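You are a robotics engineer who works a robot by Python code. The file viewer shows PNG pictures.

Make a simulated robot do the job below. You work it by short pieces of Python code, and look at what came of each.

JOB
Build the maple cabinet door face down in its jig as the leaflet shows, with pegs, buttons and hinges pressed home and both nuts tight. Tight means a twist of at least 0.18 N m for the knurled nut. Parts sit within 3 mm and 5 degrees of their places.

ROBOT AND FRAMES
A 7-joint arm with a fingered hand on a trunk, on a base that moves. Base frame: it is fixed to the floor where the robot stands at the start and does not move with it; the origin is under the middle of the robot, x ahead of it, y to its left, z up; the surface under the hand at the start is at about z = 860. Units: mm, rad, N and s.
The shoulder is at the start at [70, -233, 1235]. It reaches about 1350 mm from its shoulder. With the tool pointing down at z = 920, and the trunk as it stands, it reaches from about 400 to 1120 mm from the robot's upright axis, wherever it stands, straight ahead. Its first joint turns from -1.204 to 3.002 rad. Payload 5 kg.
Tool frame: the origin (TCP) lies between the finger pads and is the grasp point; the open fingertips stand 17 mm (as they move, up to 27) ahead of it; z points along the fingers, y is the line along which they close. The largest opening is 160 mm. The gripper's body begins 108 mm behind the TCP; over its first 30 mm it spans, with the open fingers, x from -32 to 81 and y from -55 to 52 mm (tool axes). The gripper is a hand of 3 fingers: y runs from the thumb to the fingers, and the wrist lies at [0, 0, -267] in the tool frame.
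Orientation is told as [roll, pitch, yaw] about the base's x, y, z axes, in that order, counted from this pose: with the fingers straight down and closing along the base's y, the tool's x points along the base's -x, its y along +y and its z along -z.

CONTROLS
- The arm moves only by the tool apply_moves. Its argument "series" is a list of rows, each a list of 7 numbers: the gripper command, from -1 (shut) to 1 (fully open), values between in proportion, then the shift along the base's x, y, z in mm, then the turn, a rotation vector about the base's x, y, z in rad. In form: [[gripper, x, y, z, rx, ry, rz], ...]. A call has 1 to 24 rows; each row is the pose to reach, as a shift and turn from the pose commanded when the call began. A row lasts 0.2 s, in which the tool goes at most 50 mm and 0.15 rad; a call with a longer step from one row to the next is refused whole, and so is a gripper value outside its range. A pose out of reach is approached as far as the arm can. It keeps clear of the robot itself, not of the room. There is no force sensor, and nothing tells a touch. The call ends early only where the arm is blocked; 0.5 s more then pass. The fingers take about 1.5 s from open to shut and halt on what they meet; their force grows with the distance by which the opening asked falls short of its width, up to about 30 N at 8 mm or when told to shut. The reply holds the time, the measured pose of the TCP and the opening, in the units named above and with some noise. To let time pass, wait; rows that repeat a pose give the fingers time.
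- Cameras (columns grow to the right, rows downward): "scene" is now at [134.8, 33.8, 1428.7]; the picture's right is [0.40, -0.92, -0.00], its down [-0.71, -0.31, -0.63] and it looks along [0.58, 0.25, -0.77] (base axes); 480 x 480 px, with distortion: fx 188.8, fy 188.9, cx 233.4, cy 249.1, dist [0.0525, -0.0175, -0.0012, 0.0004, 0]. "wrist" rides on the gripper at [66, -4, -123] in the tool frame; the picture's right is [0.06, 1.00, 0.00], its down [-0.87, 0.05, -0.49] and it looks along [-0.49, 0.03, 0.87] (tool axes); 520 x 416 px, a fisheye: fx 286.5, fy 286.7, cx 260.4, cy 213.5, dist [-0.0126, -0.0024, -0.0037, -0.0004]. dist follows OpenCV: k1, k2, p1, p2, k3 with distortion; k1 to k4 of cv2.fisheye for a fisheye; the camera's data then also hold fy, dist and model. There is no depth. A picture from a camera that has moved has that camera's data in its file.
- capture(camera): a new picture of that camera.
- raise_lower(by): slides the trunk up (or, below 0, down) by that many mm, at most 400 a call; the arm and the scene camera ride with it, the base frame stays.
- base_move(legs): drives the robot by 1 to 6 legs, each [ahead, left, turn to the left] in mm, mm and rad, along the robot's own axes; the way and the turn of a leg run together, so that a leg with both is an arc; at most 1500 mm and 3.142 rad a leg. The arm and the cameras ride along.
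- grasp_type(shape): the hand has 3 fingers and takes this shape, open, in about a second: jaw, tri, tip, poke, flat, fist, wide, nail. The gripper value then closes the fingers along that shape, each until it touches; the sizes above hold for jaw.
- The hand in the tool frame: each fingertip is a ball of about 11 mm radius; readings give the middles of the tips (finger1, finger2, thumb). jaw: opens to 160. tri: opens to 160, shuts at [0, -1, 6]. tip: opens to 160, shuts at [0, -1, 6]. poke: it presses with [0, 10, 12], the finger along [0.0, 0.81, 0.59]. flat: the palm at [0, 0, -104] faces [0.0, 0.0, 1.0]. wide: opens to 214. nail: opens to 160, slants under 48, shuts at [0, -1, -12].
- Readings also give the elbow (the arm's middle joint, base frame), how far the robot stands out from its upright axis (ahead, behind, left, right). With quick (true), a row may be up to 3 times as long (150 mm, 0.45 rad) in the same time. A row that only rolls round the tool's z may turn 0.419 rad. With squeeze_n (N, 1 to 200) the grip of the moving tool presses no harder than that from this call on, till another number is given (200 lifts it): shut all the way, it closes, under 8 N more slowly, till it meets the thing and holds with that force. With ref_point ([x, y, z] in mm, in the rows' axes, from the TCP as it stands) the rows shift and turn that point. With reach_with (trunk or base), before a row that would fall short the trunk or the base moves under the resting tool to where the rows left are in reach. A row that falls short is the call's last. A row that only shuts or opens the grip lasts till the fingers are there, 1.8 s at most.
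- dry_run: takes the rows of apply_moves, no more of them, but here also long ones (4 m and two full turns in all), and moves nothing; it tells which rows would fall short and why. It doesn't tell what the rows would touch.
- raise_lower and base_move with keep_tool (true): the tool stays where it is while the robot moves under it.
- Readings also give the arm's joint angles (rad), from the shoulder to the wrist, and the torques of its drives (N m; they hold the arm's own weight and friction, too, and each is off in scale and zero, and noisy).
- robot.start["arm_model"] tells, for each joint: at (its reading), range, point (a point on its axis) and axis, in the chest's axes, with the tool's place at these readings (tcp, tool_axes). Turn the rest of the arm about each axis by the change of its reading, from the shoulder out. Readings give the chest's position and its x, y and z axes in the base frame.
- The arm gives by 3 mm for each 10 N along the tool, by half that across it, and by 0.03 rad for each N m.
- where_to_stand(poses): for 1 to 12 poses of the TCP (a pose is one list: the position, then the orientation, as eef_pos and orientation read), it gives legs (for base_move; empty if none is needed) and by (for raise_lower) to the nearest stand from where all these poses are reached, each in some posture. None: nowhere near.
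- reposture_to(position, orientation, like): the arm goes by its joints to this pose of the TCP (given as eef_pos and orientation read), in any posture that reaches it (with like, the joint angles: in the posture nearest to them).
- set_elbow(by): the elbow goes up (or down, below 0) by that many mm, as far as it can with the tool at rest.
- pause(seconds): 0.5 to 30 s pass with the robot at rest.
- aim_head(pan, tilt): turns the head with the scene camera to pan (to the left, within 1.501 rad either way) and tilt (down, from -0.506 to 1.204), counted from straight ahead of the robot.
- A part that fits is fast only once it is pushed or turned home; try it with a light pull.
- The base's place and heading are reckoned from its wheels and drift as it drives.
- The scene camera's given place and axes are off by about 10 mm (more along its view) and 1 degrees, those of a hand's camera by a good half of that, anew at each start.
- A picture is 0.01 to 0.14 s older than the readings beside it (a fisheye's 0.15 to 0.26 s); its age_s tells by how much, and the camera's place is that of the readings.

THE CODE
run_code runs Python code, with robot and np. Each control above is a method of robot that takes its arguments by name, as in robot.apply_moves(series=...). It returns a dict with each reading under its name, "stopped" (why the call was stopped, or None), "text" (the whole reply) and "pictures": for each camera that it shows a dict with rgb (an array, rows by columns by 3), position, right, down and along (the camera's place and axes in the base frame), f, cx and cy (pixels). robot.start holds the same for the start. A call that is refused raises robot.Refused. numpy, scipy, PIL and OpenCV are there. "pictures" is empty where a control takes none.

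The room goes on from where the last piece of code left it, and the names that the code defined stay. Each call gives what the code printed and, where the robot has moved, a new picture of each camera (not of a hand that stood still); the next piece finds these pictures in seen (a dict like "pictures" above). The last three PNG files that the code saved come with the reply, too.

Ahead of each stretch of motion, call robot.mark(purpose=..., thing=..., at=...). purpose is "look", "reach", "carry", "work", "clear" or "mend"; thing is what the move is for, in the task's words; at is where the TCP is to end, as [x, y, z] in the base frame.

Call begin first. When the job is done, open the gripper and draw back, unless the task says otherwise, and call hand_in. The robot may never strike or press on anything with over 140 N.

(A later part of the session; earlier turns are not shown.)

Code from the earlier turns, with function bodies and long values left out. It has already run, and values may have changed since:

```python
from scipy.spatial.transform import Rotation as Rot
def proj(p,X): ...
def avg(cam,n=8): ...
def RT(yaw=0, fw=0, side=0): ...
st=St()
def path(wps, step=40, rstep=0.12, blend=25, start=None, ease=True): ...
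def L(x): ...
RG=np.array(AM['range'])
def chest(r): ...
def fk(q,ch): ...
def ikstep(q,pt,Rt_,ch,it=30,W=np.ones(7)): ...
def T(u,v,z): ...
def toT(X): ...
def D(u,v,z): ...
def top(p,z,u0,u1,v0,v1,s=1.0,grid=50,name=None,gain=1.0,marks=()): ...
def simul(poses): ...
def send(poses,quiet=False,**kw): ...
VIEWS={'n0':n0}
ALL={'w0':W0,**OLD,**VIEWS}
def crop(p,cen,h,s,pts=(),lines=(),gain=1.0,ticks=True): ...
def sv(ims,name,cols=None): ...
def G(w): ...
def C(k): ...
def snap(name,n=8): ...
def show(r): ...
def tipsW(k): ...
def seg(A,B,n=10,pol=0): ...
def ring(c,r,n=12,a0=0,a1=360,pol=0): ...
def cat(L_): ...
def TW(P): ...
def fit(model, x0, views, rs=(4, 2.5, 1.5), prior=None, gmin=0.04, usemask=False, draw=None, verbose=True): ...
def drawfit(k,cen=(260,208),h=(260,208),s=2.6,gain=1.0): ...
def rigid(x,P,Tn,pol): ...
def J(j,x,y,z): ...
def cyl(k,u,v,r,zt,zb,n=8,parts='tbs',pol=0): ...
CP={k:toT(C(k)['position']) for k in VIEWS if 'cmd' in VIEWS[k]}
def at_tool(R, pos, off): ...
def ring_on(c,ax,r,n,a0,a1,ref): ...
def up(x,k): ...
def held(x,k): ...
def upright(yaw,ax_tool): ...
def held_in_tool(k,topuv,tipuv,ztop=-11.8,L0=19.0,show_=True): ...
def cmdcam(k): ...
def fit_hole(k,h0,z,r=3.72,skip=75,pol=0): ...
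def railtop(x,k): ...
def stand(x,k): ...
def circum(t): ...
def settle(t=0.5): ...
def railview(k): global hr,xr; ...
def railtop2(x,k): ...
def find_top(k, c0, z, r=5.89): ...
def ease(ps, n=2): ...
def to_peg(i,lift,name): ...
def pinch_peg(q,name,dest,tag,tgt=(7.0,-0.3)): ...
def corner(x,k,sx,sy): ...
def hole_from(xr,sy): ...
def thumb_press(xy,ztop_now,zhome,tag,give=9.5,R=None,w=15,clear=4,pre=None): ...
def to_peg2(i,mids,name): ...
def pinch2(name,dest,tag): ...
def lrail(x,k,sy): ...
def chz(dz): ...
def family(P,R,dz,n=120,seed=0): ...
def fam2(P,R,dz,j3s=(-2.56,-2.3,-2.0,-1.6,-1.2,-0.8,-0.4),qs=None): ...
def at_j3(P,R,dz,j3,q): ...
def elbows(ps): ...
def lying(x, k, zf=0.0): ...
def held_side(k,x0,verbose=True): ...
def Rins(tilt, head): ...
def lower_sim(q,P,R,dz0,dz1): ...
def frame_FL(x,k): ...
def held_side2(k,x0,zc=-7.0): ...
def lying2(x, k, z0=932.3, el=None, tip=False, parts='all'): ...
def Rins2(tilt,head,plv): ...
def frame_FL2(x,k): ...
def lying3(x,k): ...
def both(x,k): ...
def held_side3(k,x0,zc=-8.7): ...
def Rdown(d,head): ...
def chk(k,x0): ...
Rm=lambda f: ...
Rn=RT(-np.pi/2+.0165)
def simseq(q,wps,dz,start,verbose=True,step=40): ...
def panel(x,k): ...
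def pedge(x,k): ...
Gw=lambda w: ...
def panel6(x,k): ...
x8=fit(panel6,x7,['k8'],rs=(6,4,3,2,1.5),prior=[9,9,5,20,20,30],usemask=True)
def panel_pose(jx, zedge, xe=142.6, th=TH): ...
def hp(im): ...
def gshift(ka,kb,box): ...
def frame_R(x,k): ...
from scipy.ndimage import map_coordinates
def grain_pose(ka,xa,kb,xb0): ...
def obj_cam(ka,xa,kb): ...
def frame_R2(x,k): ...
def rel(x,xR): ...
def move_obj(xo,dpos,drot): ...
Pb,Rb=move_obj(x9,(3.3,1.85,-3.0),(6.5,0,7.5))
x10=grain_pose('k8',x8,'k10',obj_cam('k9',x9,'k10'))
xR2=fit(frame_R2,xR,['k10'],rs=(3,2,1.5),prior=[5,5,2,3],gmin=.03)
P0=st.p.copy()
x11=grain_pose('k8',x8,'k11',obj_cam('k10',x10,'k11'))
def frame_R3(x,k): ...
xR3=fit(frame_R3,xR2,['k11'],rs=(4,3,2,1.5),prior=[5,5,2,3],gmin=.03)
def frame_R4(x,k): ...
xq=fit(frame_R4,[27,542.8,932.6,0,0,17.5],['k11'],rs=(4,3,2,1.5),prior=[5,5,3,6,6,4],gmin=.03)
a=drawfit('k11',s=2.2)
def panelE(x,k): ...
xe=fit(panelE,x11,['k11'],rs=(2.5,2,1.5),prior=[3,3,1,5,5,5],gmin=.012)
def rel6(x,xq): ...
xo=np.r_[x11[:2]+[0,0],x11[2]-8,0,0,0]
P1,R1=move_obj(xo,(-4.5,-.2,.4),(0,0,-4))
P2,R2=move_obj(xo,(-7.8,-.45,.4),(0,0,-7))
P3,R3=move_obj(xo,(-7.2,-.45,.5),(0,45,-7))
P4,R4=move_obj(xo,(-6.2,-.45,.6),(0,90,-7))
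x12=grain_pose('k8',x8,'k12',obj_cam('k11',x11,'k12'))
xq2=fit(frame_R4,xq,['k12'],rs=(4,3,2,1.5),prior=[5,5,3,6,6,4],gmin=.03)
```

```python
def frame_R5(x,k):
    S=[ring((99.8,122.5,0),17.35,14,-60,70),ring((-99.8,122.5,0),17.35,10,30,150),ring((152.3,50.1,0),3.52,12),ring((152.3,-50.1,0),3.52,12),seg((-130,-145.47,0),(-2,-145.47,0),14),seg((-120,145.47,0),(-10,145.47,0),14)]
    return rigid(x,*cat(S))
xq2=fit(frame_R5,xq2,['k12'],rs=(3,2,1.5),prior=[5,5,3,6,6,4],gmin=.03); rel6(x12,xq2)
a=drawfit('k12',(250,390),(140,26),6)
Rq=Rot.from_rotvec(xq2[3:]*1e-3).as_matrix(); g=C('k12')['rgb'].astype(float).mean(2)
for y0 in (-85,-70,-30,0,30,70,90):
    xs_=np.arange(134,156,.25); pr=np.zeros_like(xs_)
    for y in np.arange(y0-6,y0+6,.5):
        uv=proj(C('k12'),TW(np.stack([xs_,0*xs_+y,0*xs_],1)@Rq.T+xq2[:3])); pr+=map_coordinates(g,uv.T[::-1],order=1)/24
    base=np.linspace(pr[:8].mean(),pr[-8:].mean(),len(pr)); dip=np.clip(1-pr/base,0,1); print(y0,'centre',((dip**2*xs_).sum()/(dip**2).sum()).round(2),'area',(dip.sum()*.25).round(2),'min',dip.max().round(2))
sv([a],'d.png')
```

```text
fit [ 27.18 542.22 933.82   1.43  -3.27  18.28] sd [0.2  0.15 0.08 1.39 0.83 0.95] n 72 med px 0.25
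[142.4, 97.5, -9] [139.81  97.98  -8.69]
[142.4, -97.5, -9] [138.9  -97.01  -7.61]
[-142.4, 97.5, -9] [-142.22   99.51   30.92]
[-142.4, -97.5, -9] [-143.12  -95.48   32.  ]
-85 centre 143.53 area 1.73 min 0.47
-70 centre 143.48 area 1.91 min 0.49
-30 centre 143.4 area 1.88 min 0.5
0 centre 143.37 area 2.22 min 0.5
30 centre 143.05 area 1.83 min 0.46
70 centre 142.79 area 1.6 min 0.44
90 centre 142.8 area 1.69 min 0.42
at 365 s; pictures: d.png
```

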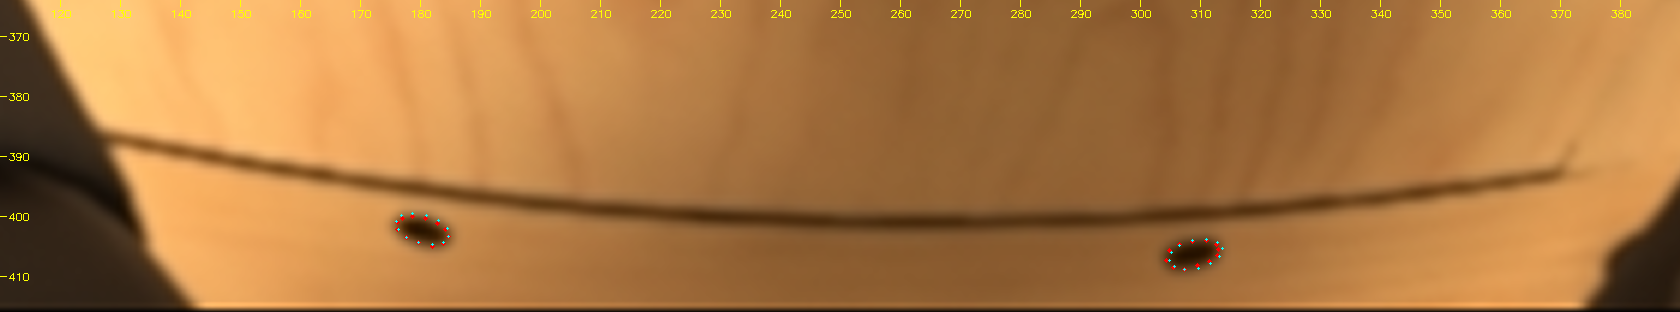

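```python
P0=st.p.copy()+D(1.3,-.8,-.3); R0_=st.R.copy()
robot.mark(purpose='carry',thing='panel',at=L(P0))
send([(P0,R0_,st.g),(P0,R0_,Gw(194)),(P0,R0_,Gw(199)),(P0,R0_,Gw(206))],quiet=True)
robot.mark(purpose='clear',thing='panel',at=L(P0+[0,0,75]))
ps=path([(P0+D(-3,0,25),R0_,Gw(206)),(T(60,535,1020),RT(-np.pi/2+.0165,0,.05),Gw(190))],step=30,blend=15)
send(ps,quiet=True,squeeze_n=200); show(settle()); p=snap('k13'); CP['k13']=toT(C('k13')['position'])
sv([top(C('k13'),933,-190,240,380,710,s=3.2,grid=0,gain=1.1)],'a.png')
```

```text
t 368.7 cmd [  60.  535. 1020.] read-cmd [-2.3  0.5  0.6] fk-cmd [  -4.4   -4.9 -365.8] rot [1. 0. 2.] w 192.1 elb 381.0 q [ 1.74  0.37 -1.94  1.97 -1.27 -0.    2.7 ] tq [50.18, 0.97, 18.58, -0.13, -0.2, 0.12, 0.14]
k13 cam-cmd [-1.72 -0.46 -0.12] read-cmd [-2.3   0.51  0.6 ] fk-cmd [  -4.45   -4.85 -365.79] tips [[15.2, 105.2, -3.3], [-14.7, 104.5, -3.3], [0.4, -106.4, -5.5]] w 192.1
at 369 s; pictures: scene, wrist, a.png
```

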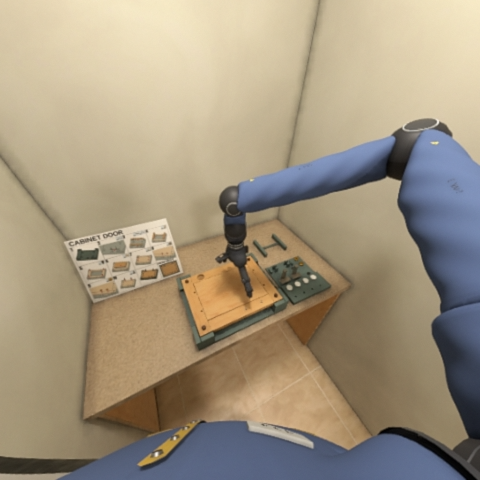

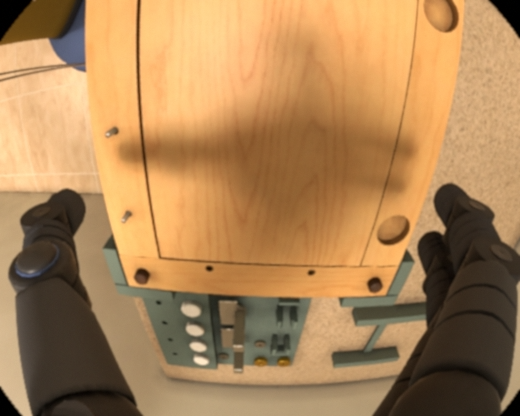

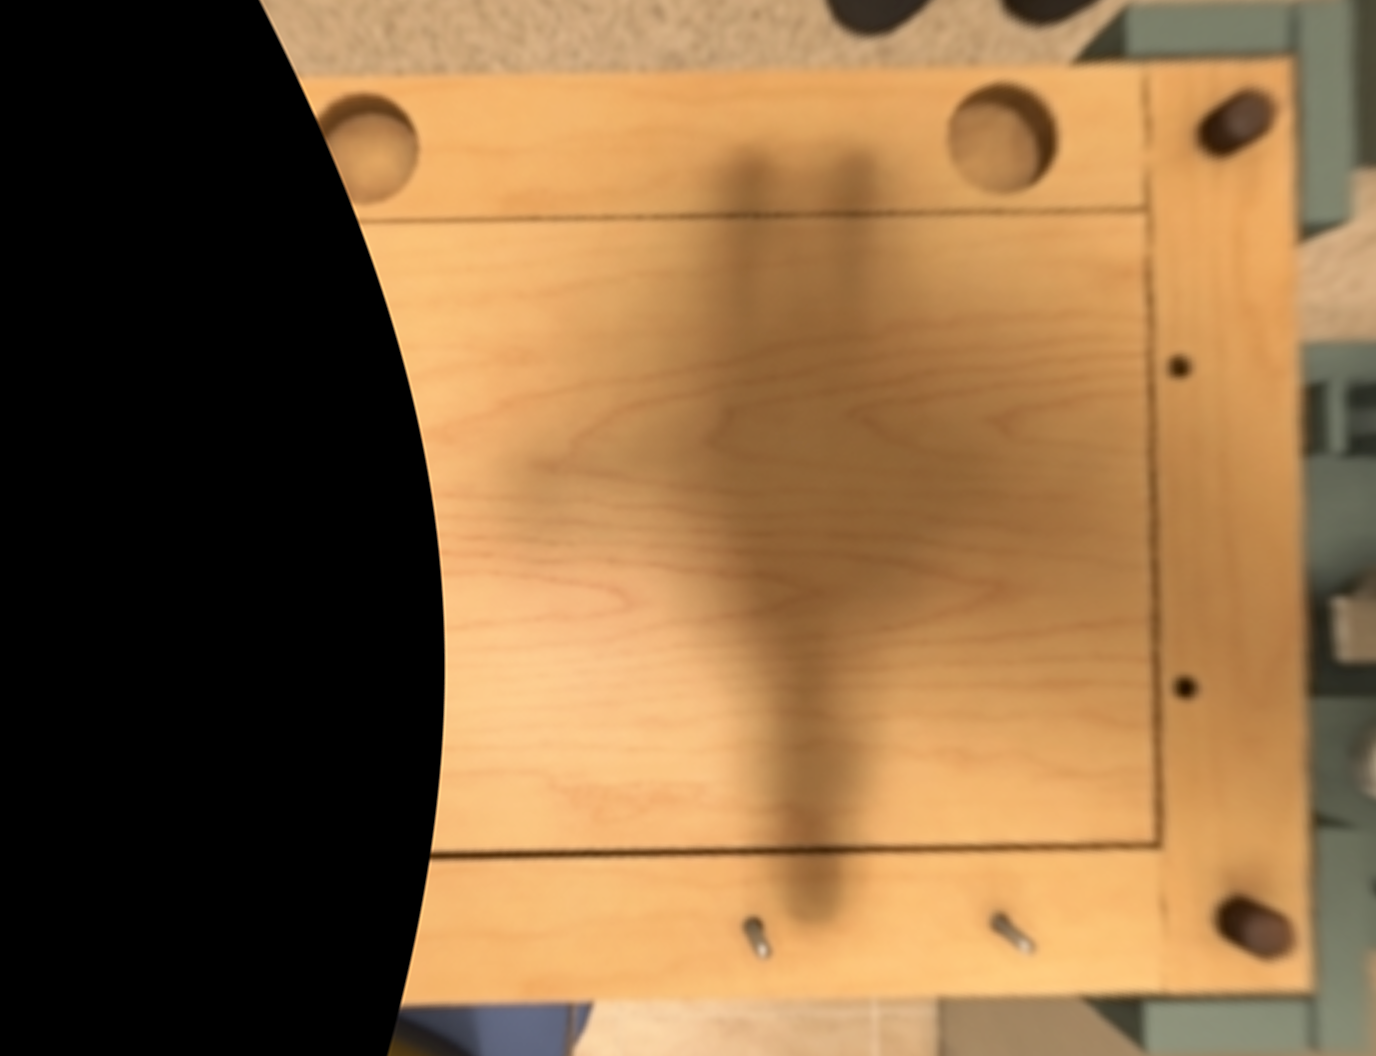

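```python
BT0=[np.array([304.9+50*i,458+.82*i]) for i in range(4)]
c=[]
for k in VIEWS:
    p=C(k); cp=toT(p['position'])
    for i,b in enumerate(BT0):
        uv=proj(p,T(*b,886)); d=np.linalg.norm(cp-[*b,886])
        if 30<uv[0]<490 and 30<uv[1]<390 and d<200: c.append((round(d),k,i,uv.round().tolist(),round(np.degrees(np.arccos((cp[2]-886)/d)))))
c.sort(); print(c[:60])
sv([crop(C('leaf'),(153,200),(16,14),14,gain=1),crop(C('leaf'),(200,165),(45,35),6,gain=1),crop(C('leaf'),(100,140),(45,35),6,gain=1)],'a.png')
```

```text
[(110, 'p16', 1, [273.0, 58.0], 5), (110, 'p6', 1, [271.0, 59.0], 3), (111, 'p10', 1, [268.0, 58.0], 2), (111, 'p13', 1, [268.0, 58.0], 4), (111, 'p14', 1, [269.0, 58.0], 4), (111, 'p7', 1, [267.0, 59.0], 2), (111, 'p7b', 1, [267.0, 59.0], 2), (111, 'p8', 1, [268.0, 59.0], 2), (111, 'p9', 1, [268.0, 58.0], 2), (112, 'p15', 1, [269.0, 58.0], 4), (112, 'p23', 1, [233.0, 44.0], 7), (113, 'p18', 1, [267.0, 59.0], 2), (113, 'p19', 1, [267.0, 59.0], 2), (113, 'p24', 1, [233.0, 44.0], 7), (113, 'p3', 1, [272.0, 60.0], 3), (113, 'p4', 1, [272.0, 60.0], 3), (113, 'q10', 3, [232.0, 44.0], 7), (113, 'q11a', 3, [232.0, 44.0], 7), (117, 'p16', 0, [181.0, 147.0], 21), (117, 'p20', 1, [270.0, 59.0], 3), (118, 'p22', 1, [235.0, 43.0], 7), (118, 'q9', 3, [236.0, 42.0], 7), (119, 'p13', 0, [178.0, 146.0], 21), (119, 'p14', 0, [178.0, 146.0], 21), (119, 'p15', 0, [178.0, 146.0], 21), (119, 'p6', 0, [179.0, 147.0], 22), (119, 'q1', 2, [236.0, 44.0], 7), (120, 'p10', 0, [178.0, 145.0], 22), (120, 'p11', 1, [265.0, 58.0], 2), (120, 'p11b', 1, [265.0, 58.0], 2), (120, 'p7', 0, [177.0, 146.0], 22), (120, 'p7b', 0, [177.0, 146.0], 22), (120, 'p8', 0, [177.0, 146.0], 22), (120, 'p9', 0, [178.0, 145.0], 22), (121, 'p17', 1, [270.0, 59.0], 4), (121, 'p25', 1, [237.0, 46.0],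 6), (122, 'p18', 0, [178.0, 145.0], 22), (122, 'p19', 0, [178.0, 145.0], 22), (122, 'p2', 1, [272.0, 57.0], 3), (122, 'p21', 1, [272.0, 60.0], 3), (122, 'p3', 0, [183.0, 145.0], 22), (122, 'p4', 0, [183.0, 145.0], 22), (123, 'p23', 0, [161.0, 145.0], 25), (123, 'p24', 0, [161.0, 145.0], 25), (123, 'q10', 2, [160.0, 144.0], 25), (123, 'q11a', 2, [160.0, 144.0], 25), (123, 'q18a', 3, [162.0, 144.0], 24), (125, 'p20', 0, [184.0, 142.0], 21), (127, 'p22', 0, [165.0, 139.0], 23), (128, 'p11', 0, [181.0, 140.0], 21), (128, 'p11b', 0, [181.0, 140.0], 21), (128, 'p12', 1, [265.0, 59.0], 2), (128, 'p17', 0, [185.0, 140.0], 19), (128, 'q1', 1, [167.0, 139.0], 23), (128, 'q17', 3, [165.0, 139.0], 23), (128, 'q9', 2, [167.0, 138.0], 23), (129, 'p2', 0, [188.0, 137.0], 20), (130, 'p21', 0, [188.0, 139.0], 20), (131, 'p25', 0, [169.0, 139.0], 23), (136, 'p12', 0, [185.0, 135.0], 20)]
at 369 s; pictures: a.png
```

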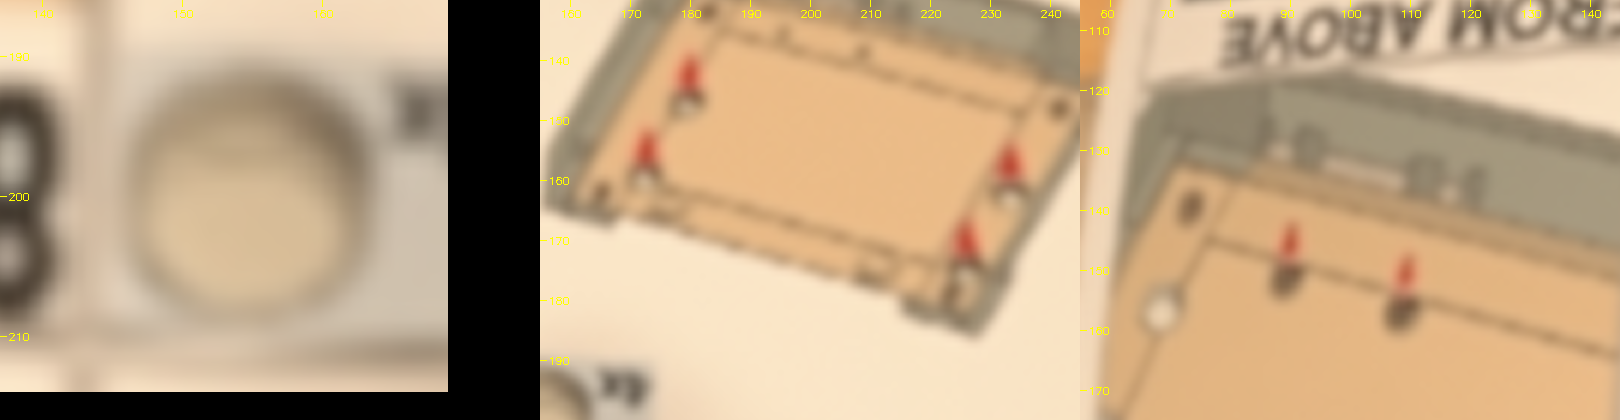

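```python
c=[]
for k in VIEWS:
    p=C(k); cp=toT(p['position'])
    for i,b in enumerate(BT0):
        uv=proj(p,T(*b,886)); d=np.linalg.norm(cp-[*b,886]); an=np.degrees(np.arccos((cp[2]-886)/d))
        if 25<uv[0]<495 and 20<uv[1]<400 and d<300 and an>38 and (np.hypot(uv[0]-260,uv[1]-213)<280):
            u_,v_=int(uv[0]),int(uv[1])
            if p['rgb'][v_,u_].mean()>150: c.append((round(d),k,i,uv.round().tolist(),round(an)))
c.sort(); print(c[:40])
sel=[];seen_=set()
for t in c:
    key=(t[2],round(t[3][0]/25),round(t[3][1]/25))
    if key not in seen_: seen_.add(key); sel.append(t)
sv([crop(C(t[1]),t[3],(36,36),6,gain=1.0) for t in sel[:8]],'a.png',cols=4); print(sel[:8])
```

```text
[(188, 'h10', 1, [32.0, 206.0], 52), (194, 'h2', 1, [482.0, 222.0], 53), (194, 'h3', 1, [481.0, 222.0], 53), (197, 'h4', 2, [485.0, 134.0], 46), (207, 'h4', 1, [463.0, 205.0], 48), (234, 'h1', 3, [459.0, 52.0], 39), (235, 'h6', 1, [78.0, 172.0], 41), (239, 'h1', 1, [435.0, 176.0], 40), (254, 'h6', 2, [91.0, 228.0], 46)]
[(188, 'h10', 1, [32.0, 206.0], 52), (194, 'h2', 1, [482.0, 222.0], 53), (197, 'h4', 2, [485.0, 134.0], 46), (207, 'h4', 1, [463.0, 205.0], 48), (234, 'h1', 3, [459.0, 52.0], 39), (235, 'h6', 1, [78.0, 172.0], 41), (239, 'h1', 1, [435.0, 176.0], 40), (254, 'h6', 2, [91.0, 228.0], 46)]
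at 369 s; pictures: a.png
```

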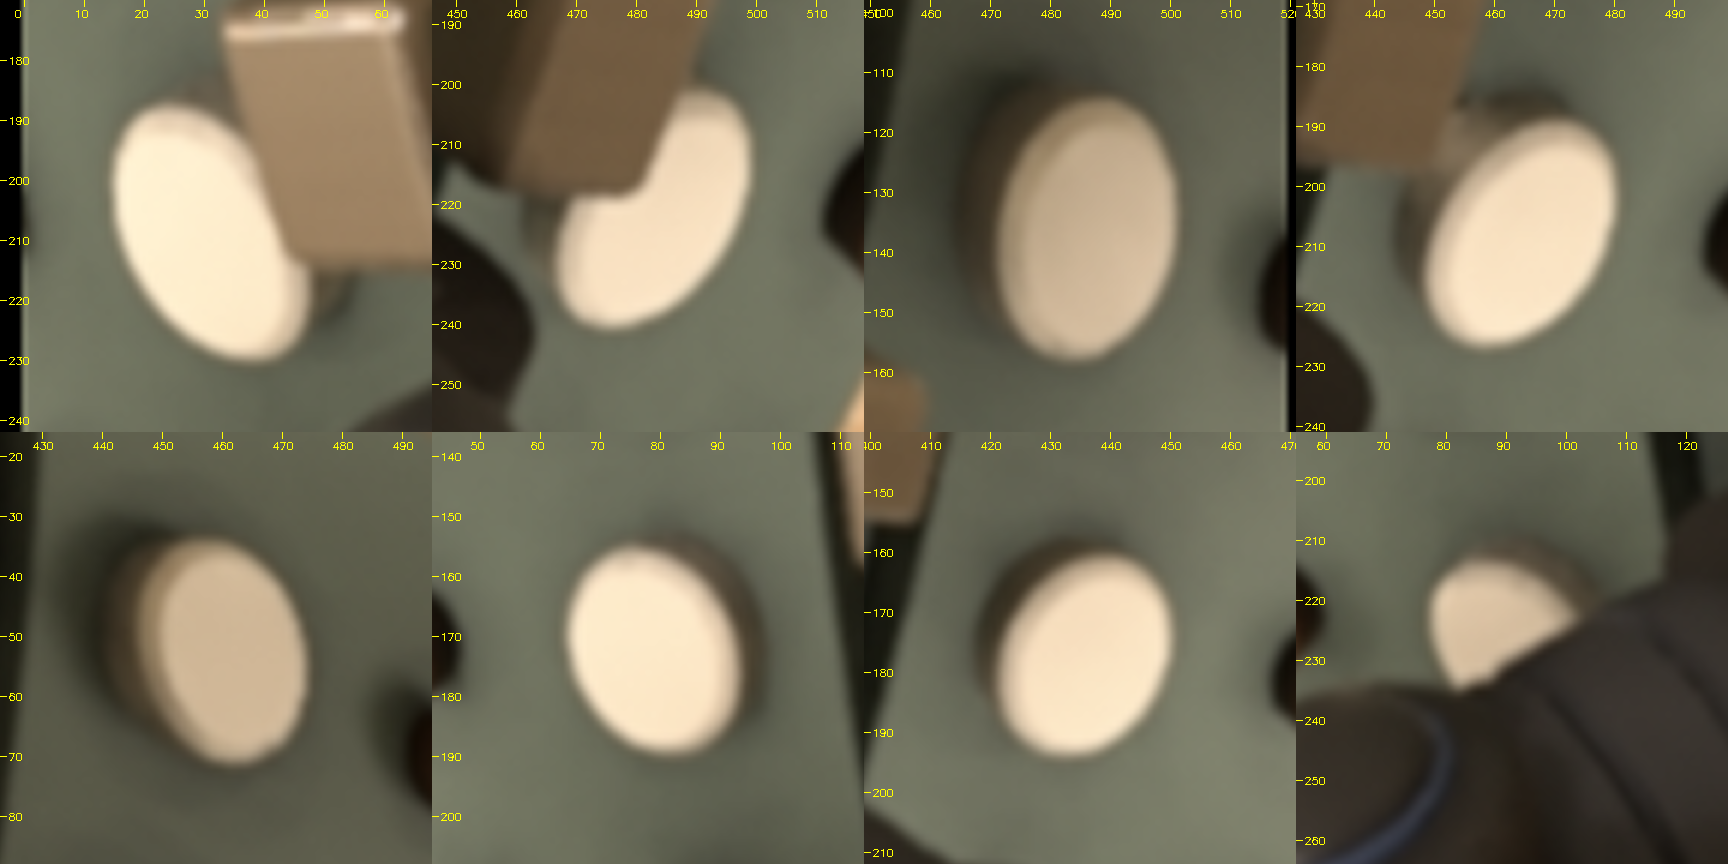

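```python
r=st.last; ch0=chest(r); q0=np.array(r['joint angles']); off=fk(q0,ch0)[0]-np.array(r['eef_pos']); print(ch0[0],off,toT(fk(q0,ch0)[2][0]))
def swivel(q,P,R,ch,dq3):
    q=np.array(q,float); n=int(abs(dq3)/.02)+1; W=np.ones(7); W[2]=0
    for i in range(n):
        q1=q.copy(); q1[2]+=dq3/n; q1,e=ikstep(q1,P+off,R,ch,W=W)
        if e>.5 or q1[2]<RG[2,0]: break
        q=q1
    return q
A=(st.p.copy(),Rn)
for dz,dq in ((0,0),(0,-.25),(0,-.5),(-200,0),(-200,-.25),(-360,0),(-420,0)):
    q=simseq(q0,[A],0,(st.p,st.R),False); q=lower_sim(q,A[0],A[1],0,dz); e0=toT(fk(q,chz(dz))[2][3]); q=swivel(q,A[0],A[1],chz(dz),dq); print('dz',dz,'dq',dq,q.round(2),'elbow rise',(toT(fk(q,chz(dz))[2][3])-e0).round())
    q=simseq(q,[(T(305,458,885),Rn),(T(-128,591,940),Rn),(T(455,460,885),Rn),(T(177,495,940),Rn),(T(460,501,868),Rn)],dz,A)
```

```text
[-124.9  198.5 1452.5] [-3.01  1.12  2.81] [ -70.26  -47.23 1452.73]
dz 0 dq 0 [ 1.72  0.41 -1.93  1.97 -1.24  0.02  2.67] elbow rise [0. 0. 0.]
   [305. 458. 885.] q [ 1.62  0.77 -2.11  1.87 -1.08 -0.11  2.19] eu 521 e 0.0 elb [ 521.  153. 1452.]
   [-128.  591.  940.] q [ 1.58  0.06 -1.91  1.73 -1.24 -0.04  2.79] eu 515 e 0.0 elb [ 239.  431. 1444.]
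   [455. 460. 885.] q [ 1.65  0.88 -2.15  1.66 -1.05  0.    1.9 ] eu 543 e 0.0 elb [ 543.   99. 1460.]
   [177. 495. 940.] q [ 1.65  0.6  -2.03  1.95 -1.16 -0.09  2.45] eu 541 e 0.0 elb [ 471.  239. 1475.]
   [460. 501. 868.] q [ 1.61  0.8  -2.15  1.55 -1.03  0.04  1.88] eu 527 e 0.0 elb [ 527.  138. 1449.]
dz 0 dq -0.25 [ 1.9   0.32 -2.18  1.99 -1.    0.1   2.73] elbow rise [-41.  12.  90.]
   [305. 458. 885.] q [ 1.81  0.65 -2.43  1.89 -0.84 -0.03  2.27] eu 490 e 0.0 elb [ 490.  199. 1532.]
   [-128.  591.  940.] q [ 1.73 -0.01 -2.11  1.75 -1.02  0.07  2.87] eu 483 e 0.0 elb [ 204.  440. 1523.]
   [455. 460. 885.] q [ 1.84  0.76 -2.5   1.69 -0.81  0.11  2.01] eu 518 e 0.0 elb [ 518.  146. 1534.]
   [177. 495. 940.] q [ 1.84  0.49 -2.31  1.97 -0.92 -0.01  2.52] eu 515 e 0.0 elb [ 433.  272. 1561.]
   [460. 501. 868.] q [ 1.79  0.69 -2.48  1.58 -0.8   0.16  2.01] eu 502 e 0.0 elb [ 502.  183. 1518.]
dz 0 dq -0.5 [ 2.07  0.18 -2.43  2.   -0.71  0.17  2.81] elbow rise [-114.   26.  174.]
   [305. 458. 885.] q [ 1.88  0.58 -2.57  1.9  -0.72  0.01  2.32] eu 467 e 0.0 elb [ 467.  225. 1567.]
   [-128.  591.  940.] q [ 1.8  -0.05 -2.19  1.76 -0.91  0.11  2.91] eu 459 e 0.0 elb [ 181.  443. 1557.]
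   [455. 460. 885.] q [ 1.87  0.73 -2.57  1.69 -0.76  0.13  2.04] eu 510 e 0.0 elb [ 510.  157. 1547.]
   [177. 495. 940.] q [ 1.87  0.46 -2.36  1.98 -0.87  0.01  2.54] eu 507 e 0.0 elb [ 423.  279. 1577.]
   [460. 501. 868.] q [ 1.81  0.66 -2.54  1.58 -0.75  0.18  2.03] eu 494 e 0.0 elb [ 494.  193. 1530.]
dz -200 dq 0 [ 1.96  0.44 -1.79  2.01 -1.38  0.3   2.69] elbow rise [0. 0. 0.]
   [305. 458. 885.] q [ 1.86  0.84 -1.98  2.01 -1.32  0.09  2.27] eu 530 e 0.0 elb [ 530.  109. 1351.]
   [-128.  591.  940.] q [ 1.83  0.09 -1.77  1.83 -1.33  0.21  2.86] eu 524 e 0.0 elb [ 248.  408. 1391.]
   [455. 460. 885.] q [ 1.89  0.94 -2.05  1.78 -1.32  0.13  1.94] eu 548 e 0.0 elb [ 548.   53. 1347.]
   [177. 495. 940.] q [ 1.9   0.64 -1.9   2.06 -1.34  0.17  2.52] eu 546 e 0.0 elb [ 476.  201. 1391.]
   [460. 501. 868.] q [ 1.85  0.87 -2.05  1.68 -1.29  0.15  1.91] eu 537 e 0.0 elb [ 537.   93. 1342.]
dz -200 dq -0.25 [ 2.15  0.38 -2.04  2.03 -1.13  0.38  2.73] elbow rise [-38. -18.  86.]
   [305. 458. 885.] q [ 2.08  0.74 -2.31  2.02 -1.08  0.17  2.32] eu 499 e 0.0 elb [ 499.  125. 1438.]
   [-128.  591.  940.] q [ 1.99  0.05 -1.96  1.85 -1.1   0.31  2.92] eu 492 e 0.0 elb [ 216.  393. 1470.]
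   [455. 460. 885.] q [ 2.11  0.84 -2.41  1.81 -1.09  0.24  2.01] eu 521 e 0.0 elb [ 521.   73. 1429.]
   [177. 495. 940.] q [ 2.1   0.56 -2.18  2.07 -1.1   0.24  2.56] eu 518 e 0.0 elb [ 438.  202. 1481.]
   [460. 501. 868.] q [ 2.05  0.77 -2.4   1.71 -1.05  0.27  2.  ] eu 509 e 0.0 elb [ 509.  115. 1421.]
dz -360 dq 0 [ 2.18  0.43 -1.75  1.92 -1.47  0.55  2.6 ] elbow rise [0. 0. 0.]
   [305. 458. 885.] q [ 2.09  0.83 -1.95  2.01 -1.45  0.32  2.26] eu 514 e 0.0 elb [ 514.   82. 1282.]
   [-128.  591.  940.] q [ 2.06  0.11 -1.71  1.8  -1.37  0.45  2.83] eu 508 e 0.0 elb [ 236.  362. 1353.]
   [455. 460. 885.] q [ 2.14  0.91 -2.08  1.77 -1.47  0.32  1.92] eu 529 e 0.0 elb [ 529.   35. 1274.]
   [177. 495. 940.] q [ 2.14  0.63 -1.87  2.02 -1.42  0.43  2.49] eu 527 e 0.0 elb [ 452.  163. 1339.]
   [460. 501. 868.] q [ 2.09  0.85 -2.09  1.68 -1.43  0.32  1.9 ] eu 519 e 0.0 elb [ 519.   75. 1273.]
dz -420 dq 0 [ 2.29  0.41 -1.79  1.86 -1.47  0.65  2.55] elbow rise [0. 0. 0.]
   [305. 458. 885.] q [ 2.22  0.8  -2.    1.98 -1.45  0.42  2.24] eu 497 e 0.0 elb [ 497.   70. 1270.]
   [-128.  591.  940.] q [ 2.17  0.11 -1.73  1.77 -1.36  0.57  2.81] eu 491 e 0.0 elb [ 222.  334. 1345.]
   [455. 460. 885.] q [ 2.28  0.87 -2.17  1.75 -1.47  0.42  1.9 ] eu 510 e 0.0 elb [ 510.   30. 1266.]
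   [177. 495. 940.] q [ 2.27  0.6  -1.93  1.99 -1.4   0.54  2.46] eu 507 e 0.0 elb [ 430.  141. 1333.]
   [460. 501. 868.] q [ 2.22  0.8  -2.18  1.66 -1.42  0.42  1.88] eu 499 e 0.0 elb [ 499.   70. 1265.]
at 369 s; pictures: none, as the robot has not moved
```

```python
robot.mark(purpose='reach',thing='first button',at=L(T(305,456,880)))
r=robot.raise_lower(by=-390,keep_tool=True); st.last=r; print(r['stopped'],r['chest position']); show(r)
r=robot.grasp_type(shape='nail'); st.last=r; st.g=1
ch0=chest(r); q0=np.array(r['joint angles']); off=fk(q0,ch0)[0]-np.array(r['eef_pos'])
A=(st.p.copy(),st.R.copy())
q=simseq(q0,[(T(305,458,885),Rn),(T(-128,591,940),Rn),(T(455,460,885),Rn),(T(177,495,940),Rn),(T(460,501,868),Rn)],0,A)
ALL['lo']=avg('scene',16)
sv([crop(C('lo'),(260,220),(130,90),5)],'a.png')
```

```text
None [-129.0, 198.8, 1063.7]
t 375.0 cmd [  60.  535. 1020.] read-cmd [-2.4  0.9  1.1] fk-cmd [-3.1 -3.5 23.7] rot [1. 2. 0.] w 192.4 elb 339.0 q [ 2.27  0.39 -1.8   1.89 -1.46  0.59  2.58] tq [43.15, -0.4, 16.68, -7.75, -0.1, 0.01, 0.25]
   [305. 458. 885.] q [ 2.18  0.81 -2.01  1.99 -1.43  0.38  2.25] eu 501 e 0.0 elb [ 501.   72. 1285.]
   [-128.  591.  940.] q [ 2.13  0.11 -1.74  1.79 -1.34  0.52  2.82] eu 495 e 0.0 elb [ 226.  342. 1357.]
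   [455. 460. 885.] q [ 2.21  0.89 -2.13  1.76 -1.46  0.37  1.91] eu 518 e 0.0 elb [ 518.   30. 1271.]
   [177. 495. 940.] q [ 2.21  0.62 -1.9   2.01 -1.41  0.48  2.47] eu 516 e 0.0 elb [ 440.  149. 1337.]
   [460. 501. 868.] q [ 2.16  0.83 -2.14  1.67 -1.42  0.37  1.89] eu 508 e 0.0 elb [ 508.   70. 1270.]
at 376 s; pictures: scene, wrist, a.png
```

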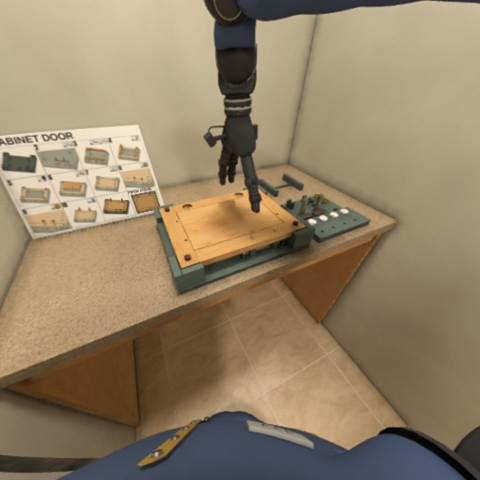

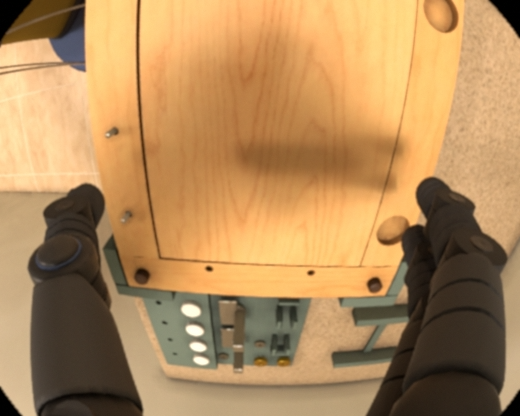

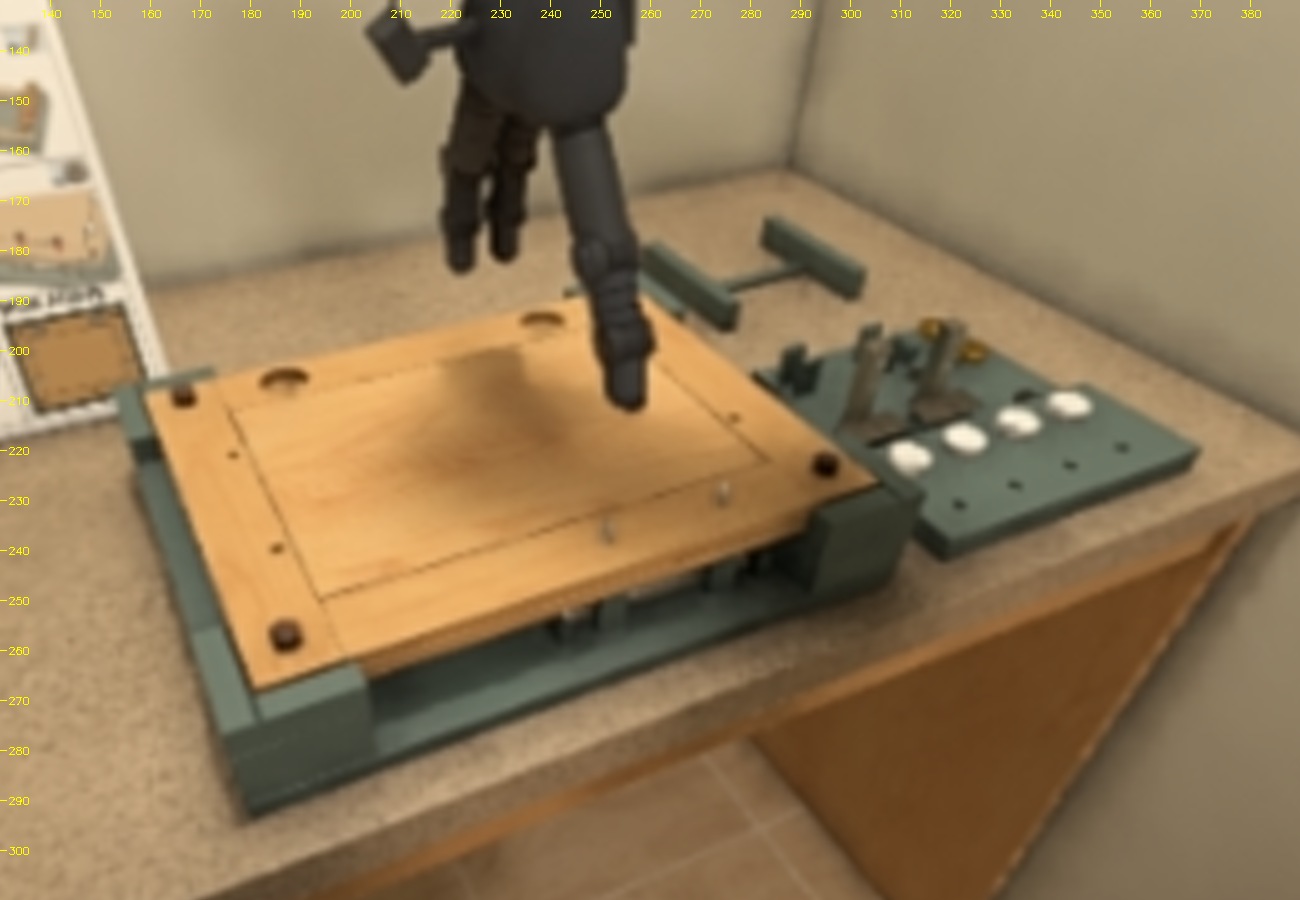

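```python
ims=[top(C(k),881,210,510,370,640,s=2.8,grid=20,gain=1.4) for k in ('tray1','n0','q9','p22')]
sv(ims,'a.png',cols=2)
for k in ('tray1','n0','q9','p22'): print(k,toT(C(k)['position']).round())
```

```text
tray1 [ 413.  578. 1149.]
n0 [ 249.  533. 1181.]
q9 [ 453.  447. 1004.]
p22 [ 354.  445. 1003.]
at 376 s; pictures: a.png
```

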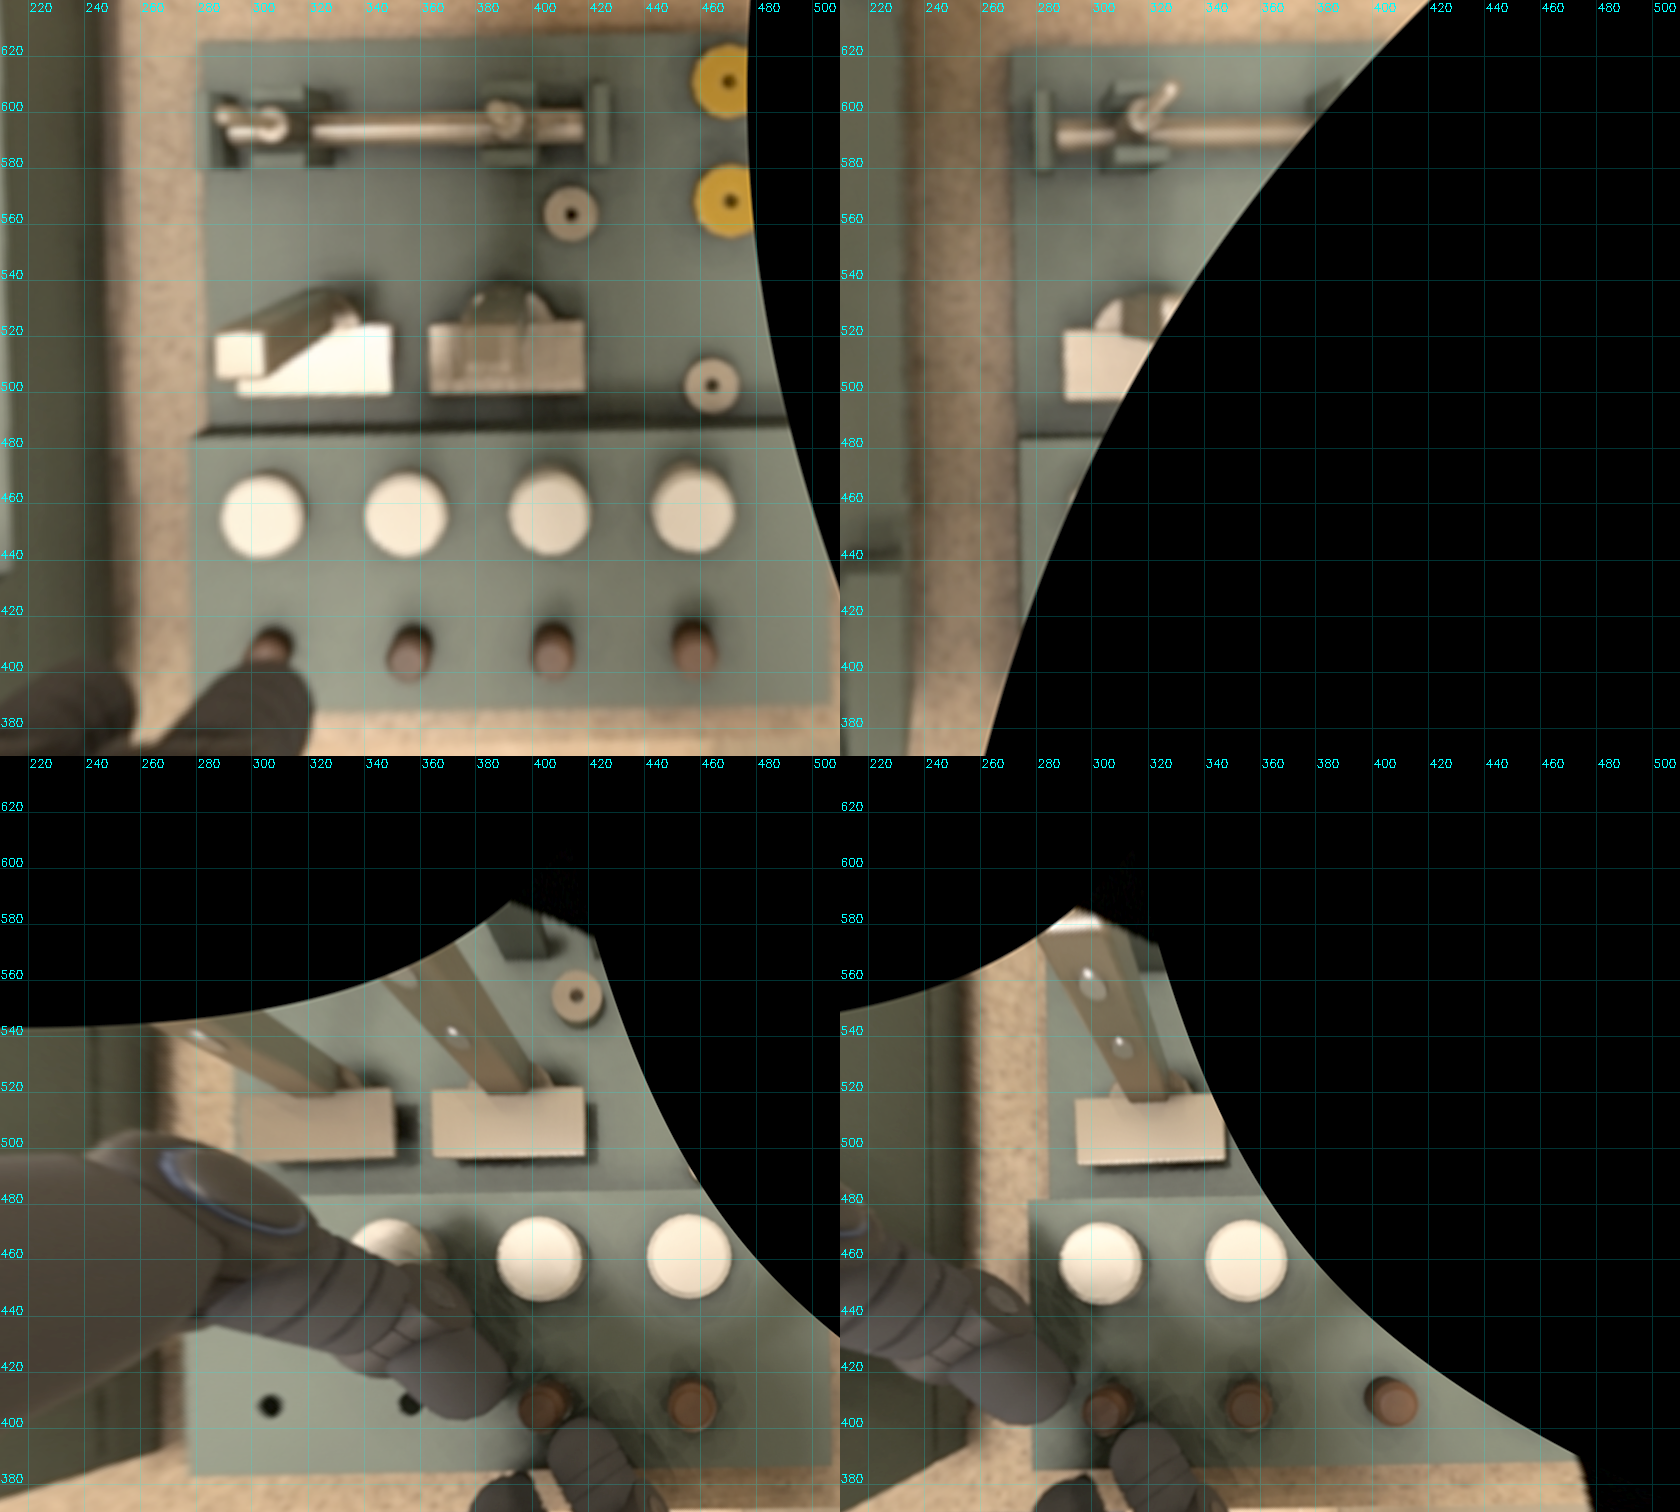

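```python
Rb3=Rn
Pb=at_tool(Rb3,(454.9,460.5,880.0),(0,2.2,0))
robot.mark(purpose='reach',thing='first button',at=L(Pb))
ps=path([(T(400,462,985),Rb3,G(45)),(Pb+[0,0,50],Rb3,G(31)),(Pb+[0,0,18],Rb3,G(31))],step=45,blend=25)
print(simul(ps))
send(ps,quiet=True,squeeze_n=200); show(settle()); p=snap('b1'); CP['b1']=toT(C('b1')['position'])
sv([crop(C('b1'),(260,208),(260,208),1.7,gain=1.3),crop(C('b1'),(262,200),(60,60),5.9,gain=1.3)],'a.png')
```

```text
(array([ 2.3 ,  0.85, -2.26,  1.77, -1.39,  0.43,  1.92]), np.float64(503.39408072058785), np.float64(0.004176617552914268))
t 379.2 cmd [454.94 458.3  898.  ] read-cmd [-2.3 -0.4  1. ] fk-cmd [-5.5 -3.5 27.3] rot [-1.  1. -3.] w 31.1 elb 474.0 q [ 2.42  0.78 -2.44  1.79 -1.25  0.5   1.97] tq [41.64, -18.24, 17.72, -6.64, -0.02, 0.22, 0.25]
b1 cam-cmd [-4.26 -1.03  0.9 ] read-cmd [-2.27 -0.45  1.  ] fk-cmd [-5.52 -3.5  27.31] tips [[15.4, 26.3, -12.1], [-14.7, 26.5, -12.0], [-0.3, -27.8, -12.9]] w 31.1
at 379 s; pictures: scene, wrist, a.png
```

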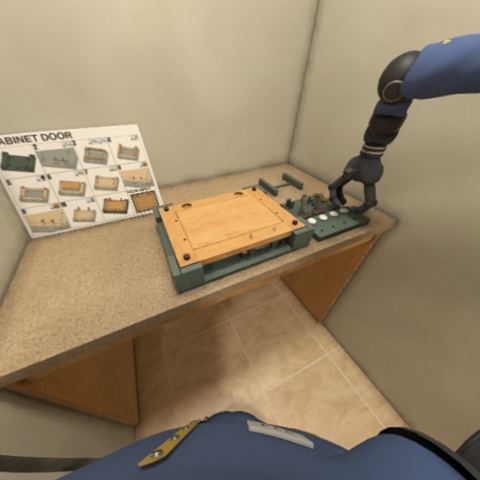

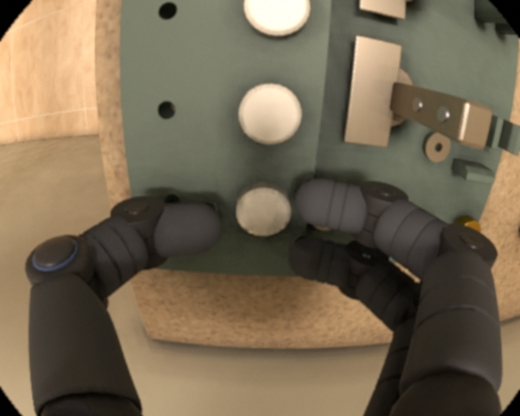

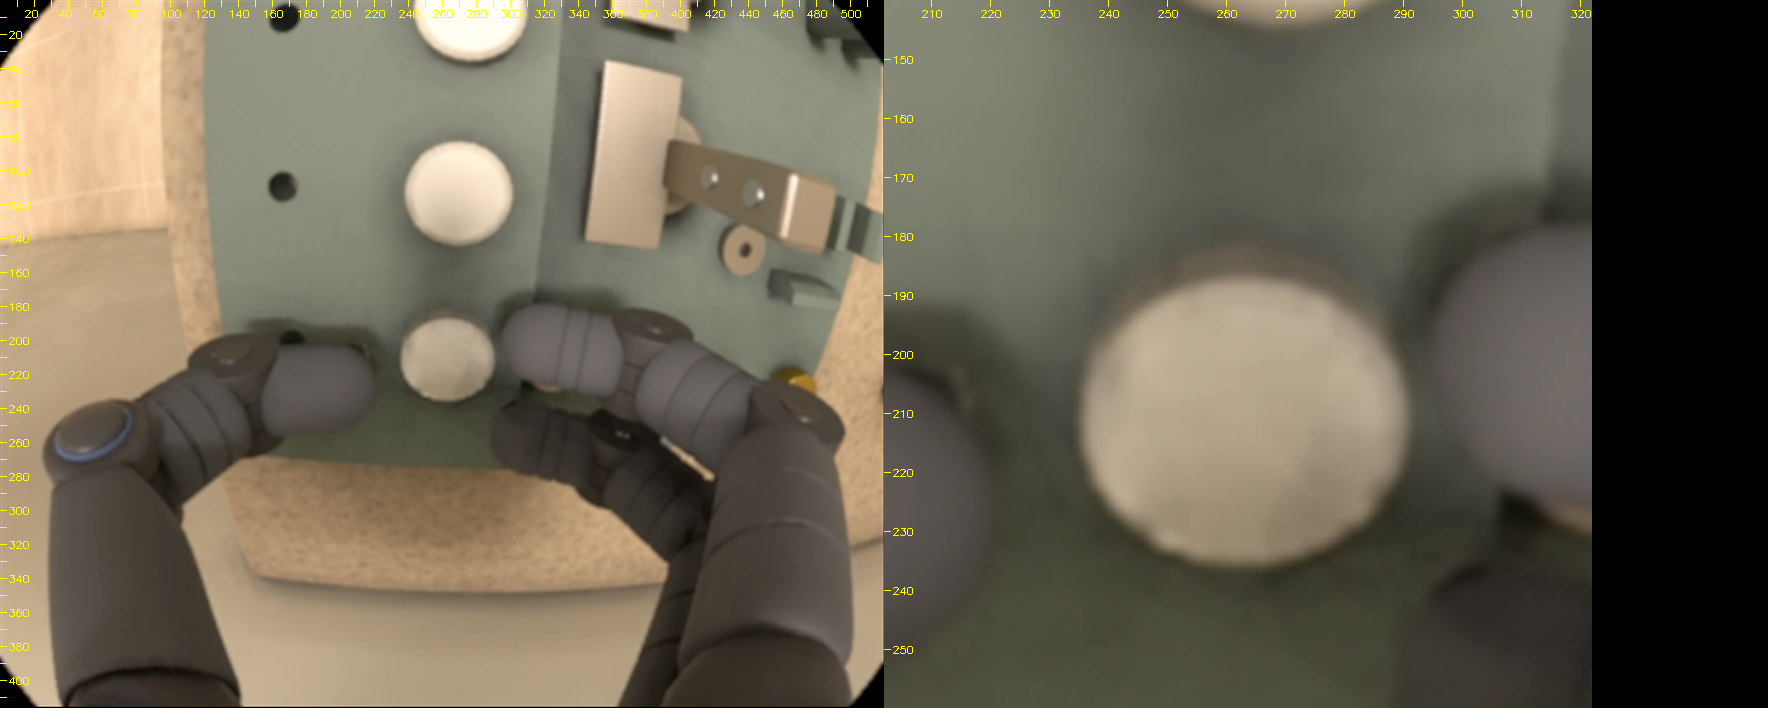

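```python
def blk(x,k):
    S=[ring((x[0]-50*i*np.cos(x[3]*1e-3),x[1]-50*i*np.sin(x[3]*1e-3),x[2]),x[4],14) for i in (1,2)]
    return cat(S)
xb_=fit(blk,[456.5,410,881,16.5,4.6],['b1'],rs=(5,4,3,2,1.5),prior=[5,5,5,5,1])
def btn2(x,k):
    S=[ring((x[0],x[1],x[2]),x[3],24,60,300),ring((x[0]-50+x[4],x[1]-.82+x[5],x[2]),x[3],28)]
    S=[ring((x[0],x[1],x[2]),x[3],28),ring((x[0]-50+x[4],x[1]-.82+x[5],x[2]),x[3],28)]
    return cat(S)
xt=fit(btn2,[456,461,887,14.9,0,0],['b1'],rs=(5,4,3,2,1.5),prior=[5,5,5,1,.3,1]); a=drawfit('b1',(265,165),(60,80),5)
def btnb(x,k): return ring((xt[0],xt[1],x[0]),xt[3],10,140,220)
xw=fit(btnb,[881],['b1'],rs=(3,2,1.5),gmin=.015); b=drawfit('b1',(263,205),(40,40),10)
sv([a,b],'a.png')
```

```text
fit [459.23 411.31 880.79  15.15   4.41] sd [0.04 0.16 0.23 1.68 0.03] n 28 med px 0.06
fit [458.36 461.32 889.27  13.96  -0.03   0.03] sd [0.43 0.06 0.78 0.09 0.3  0.06] n 56 med px 0.11
fit [882.65] sd [0.24] n 7 med px 0.42
at 379 s; pictures: a.png
```

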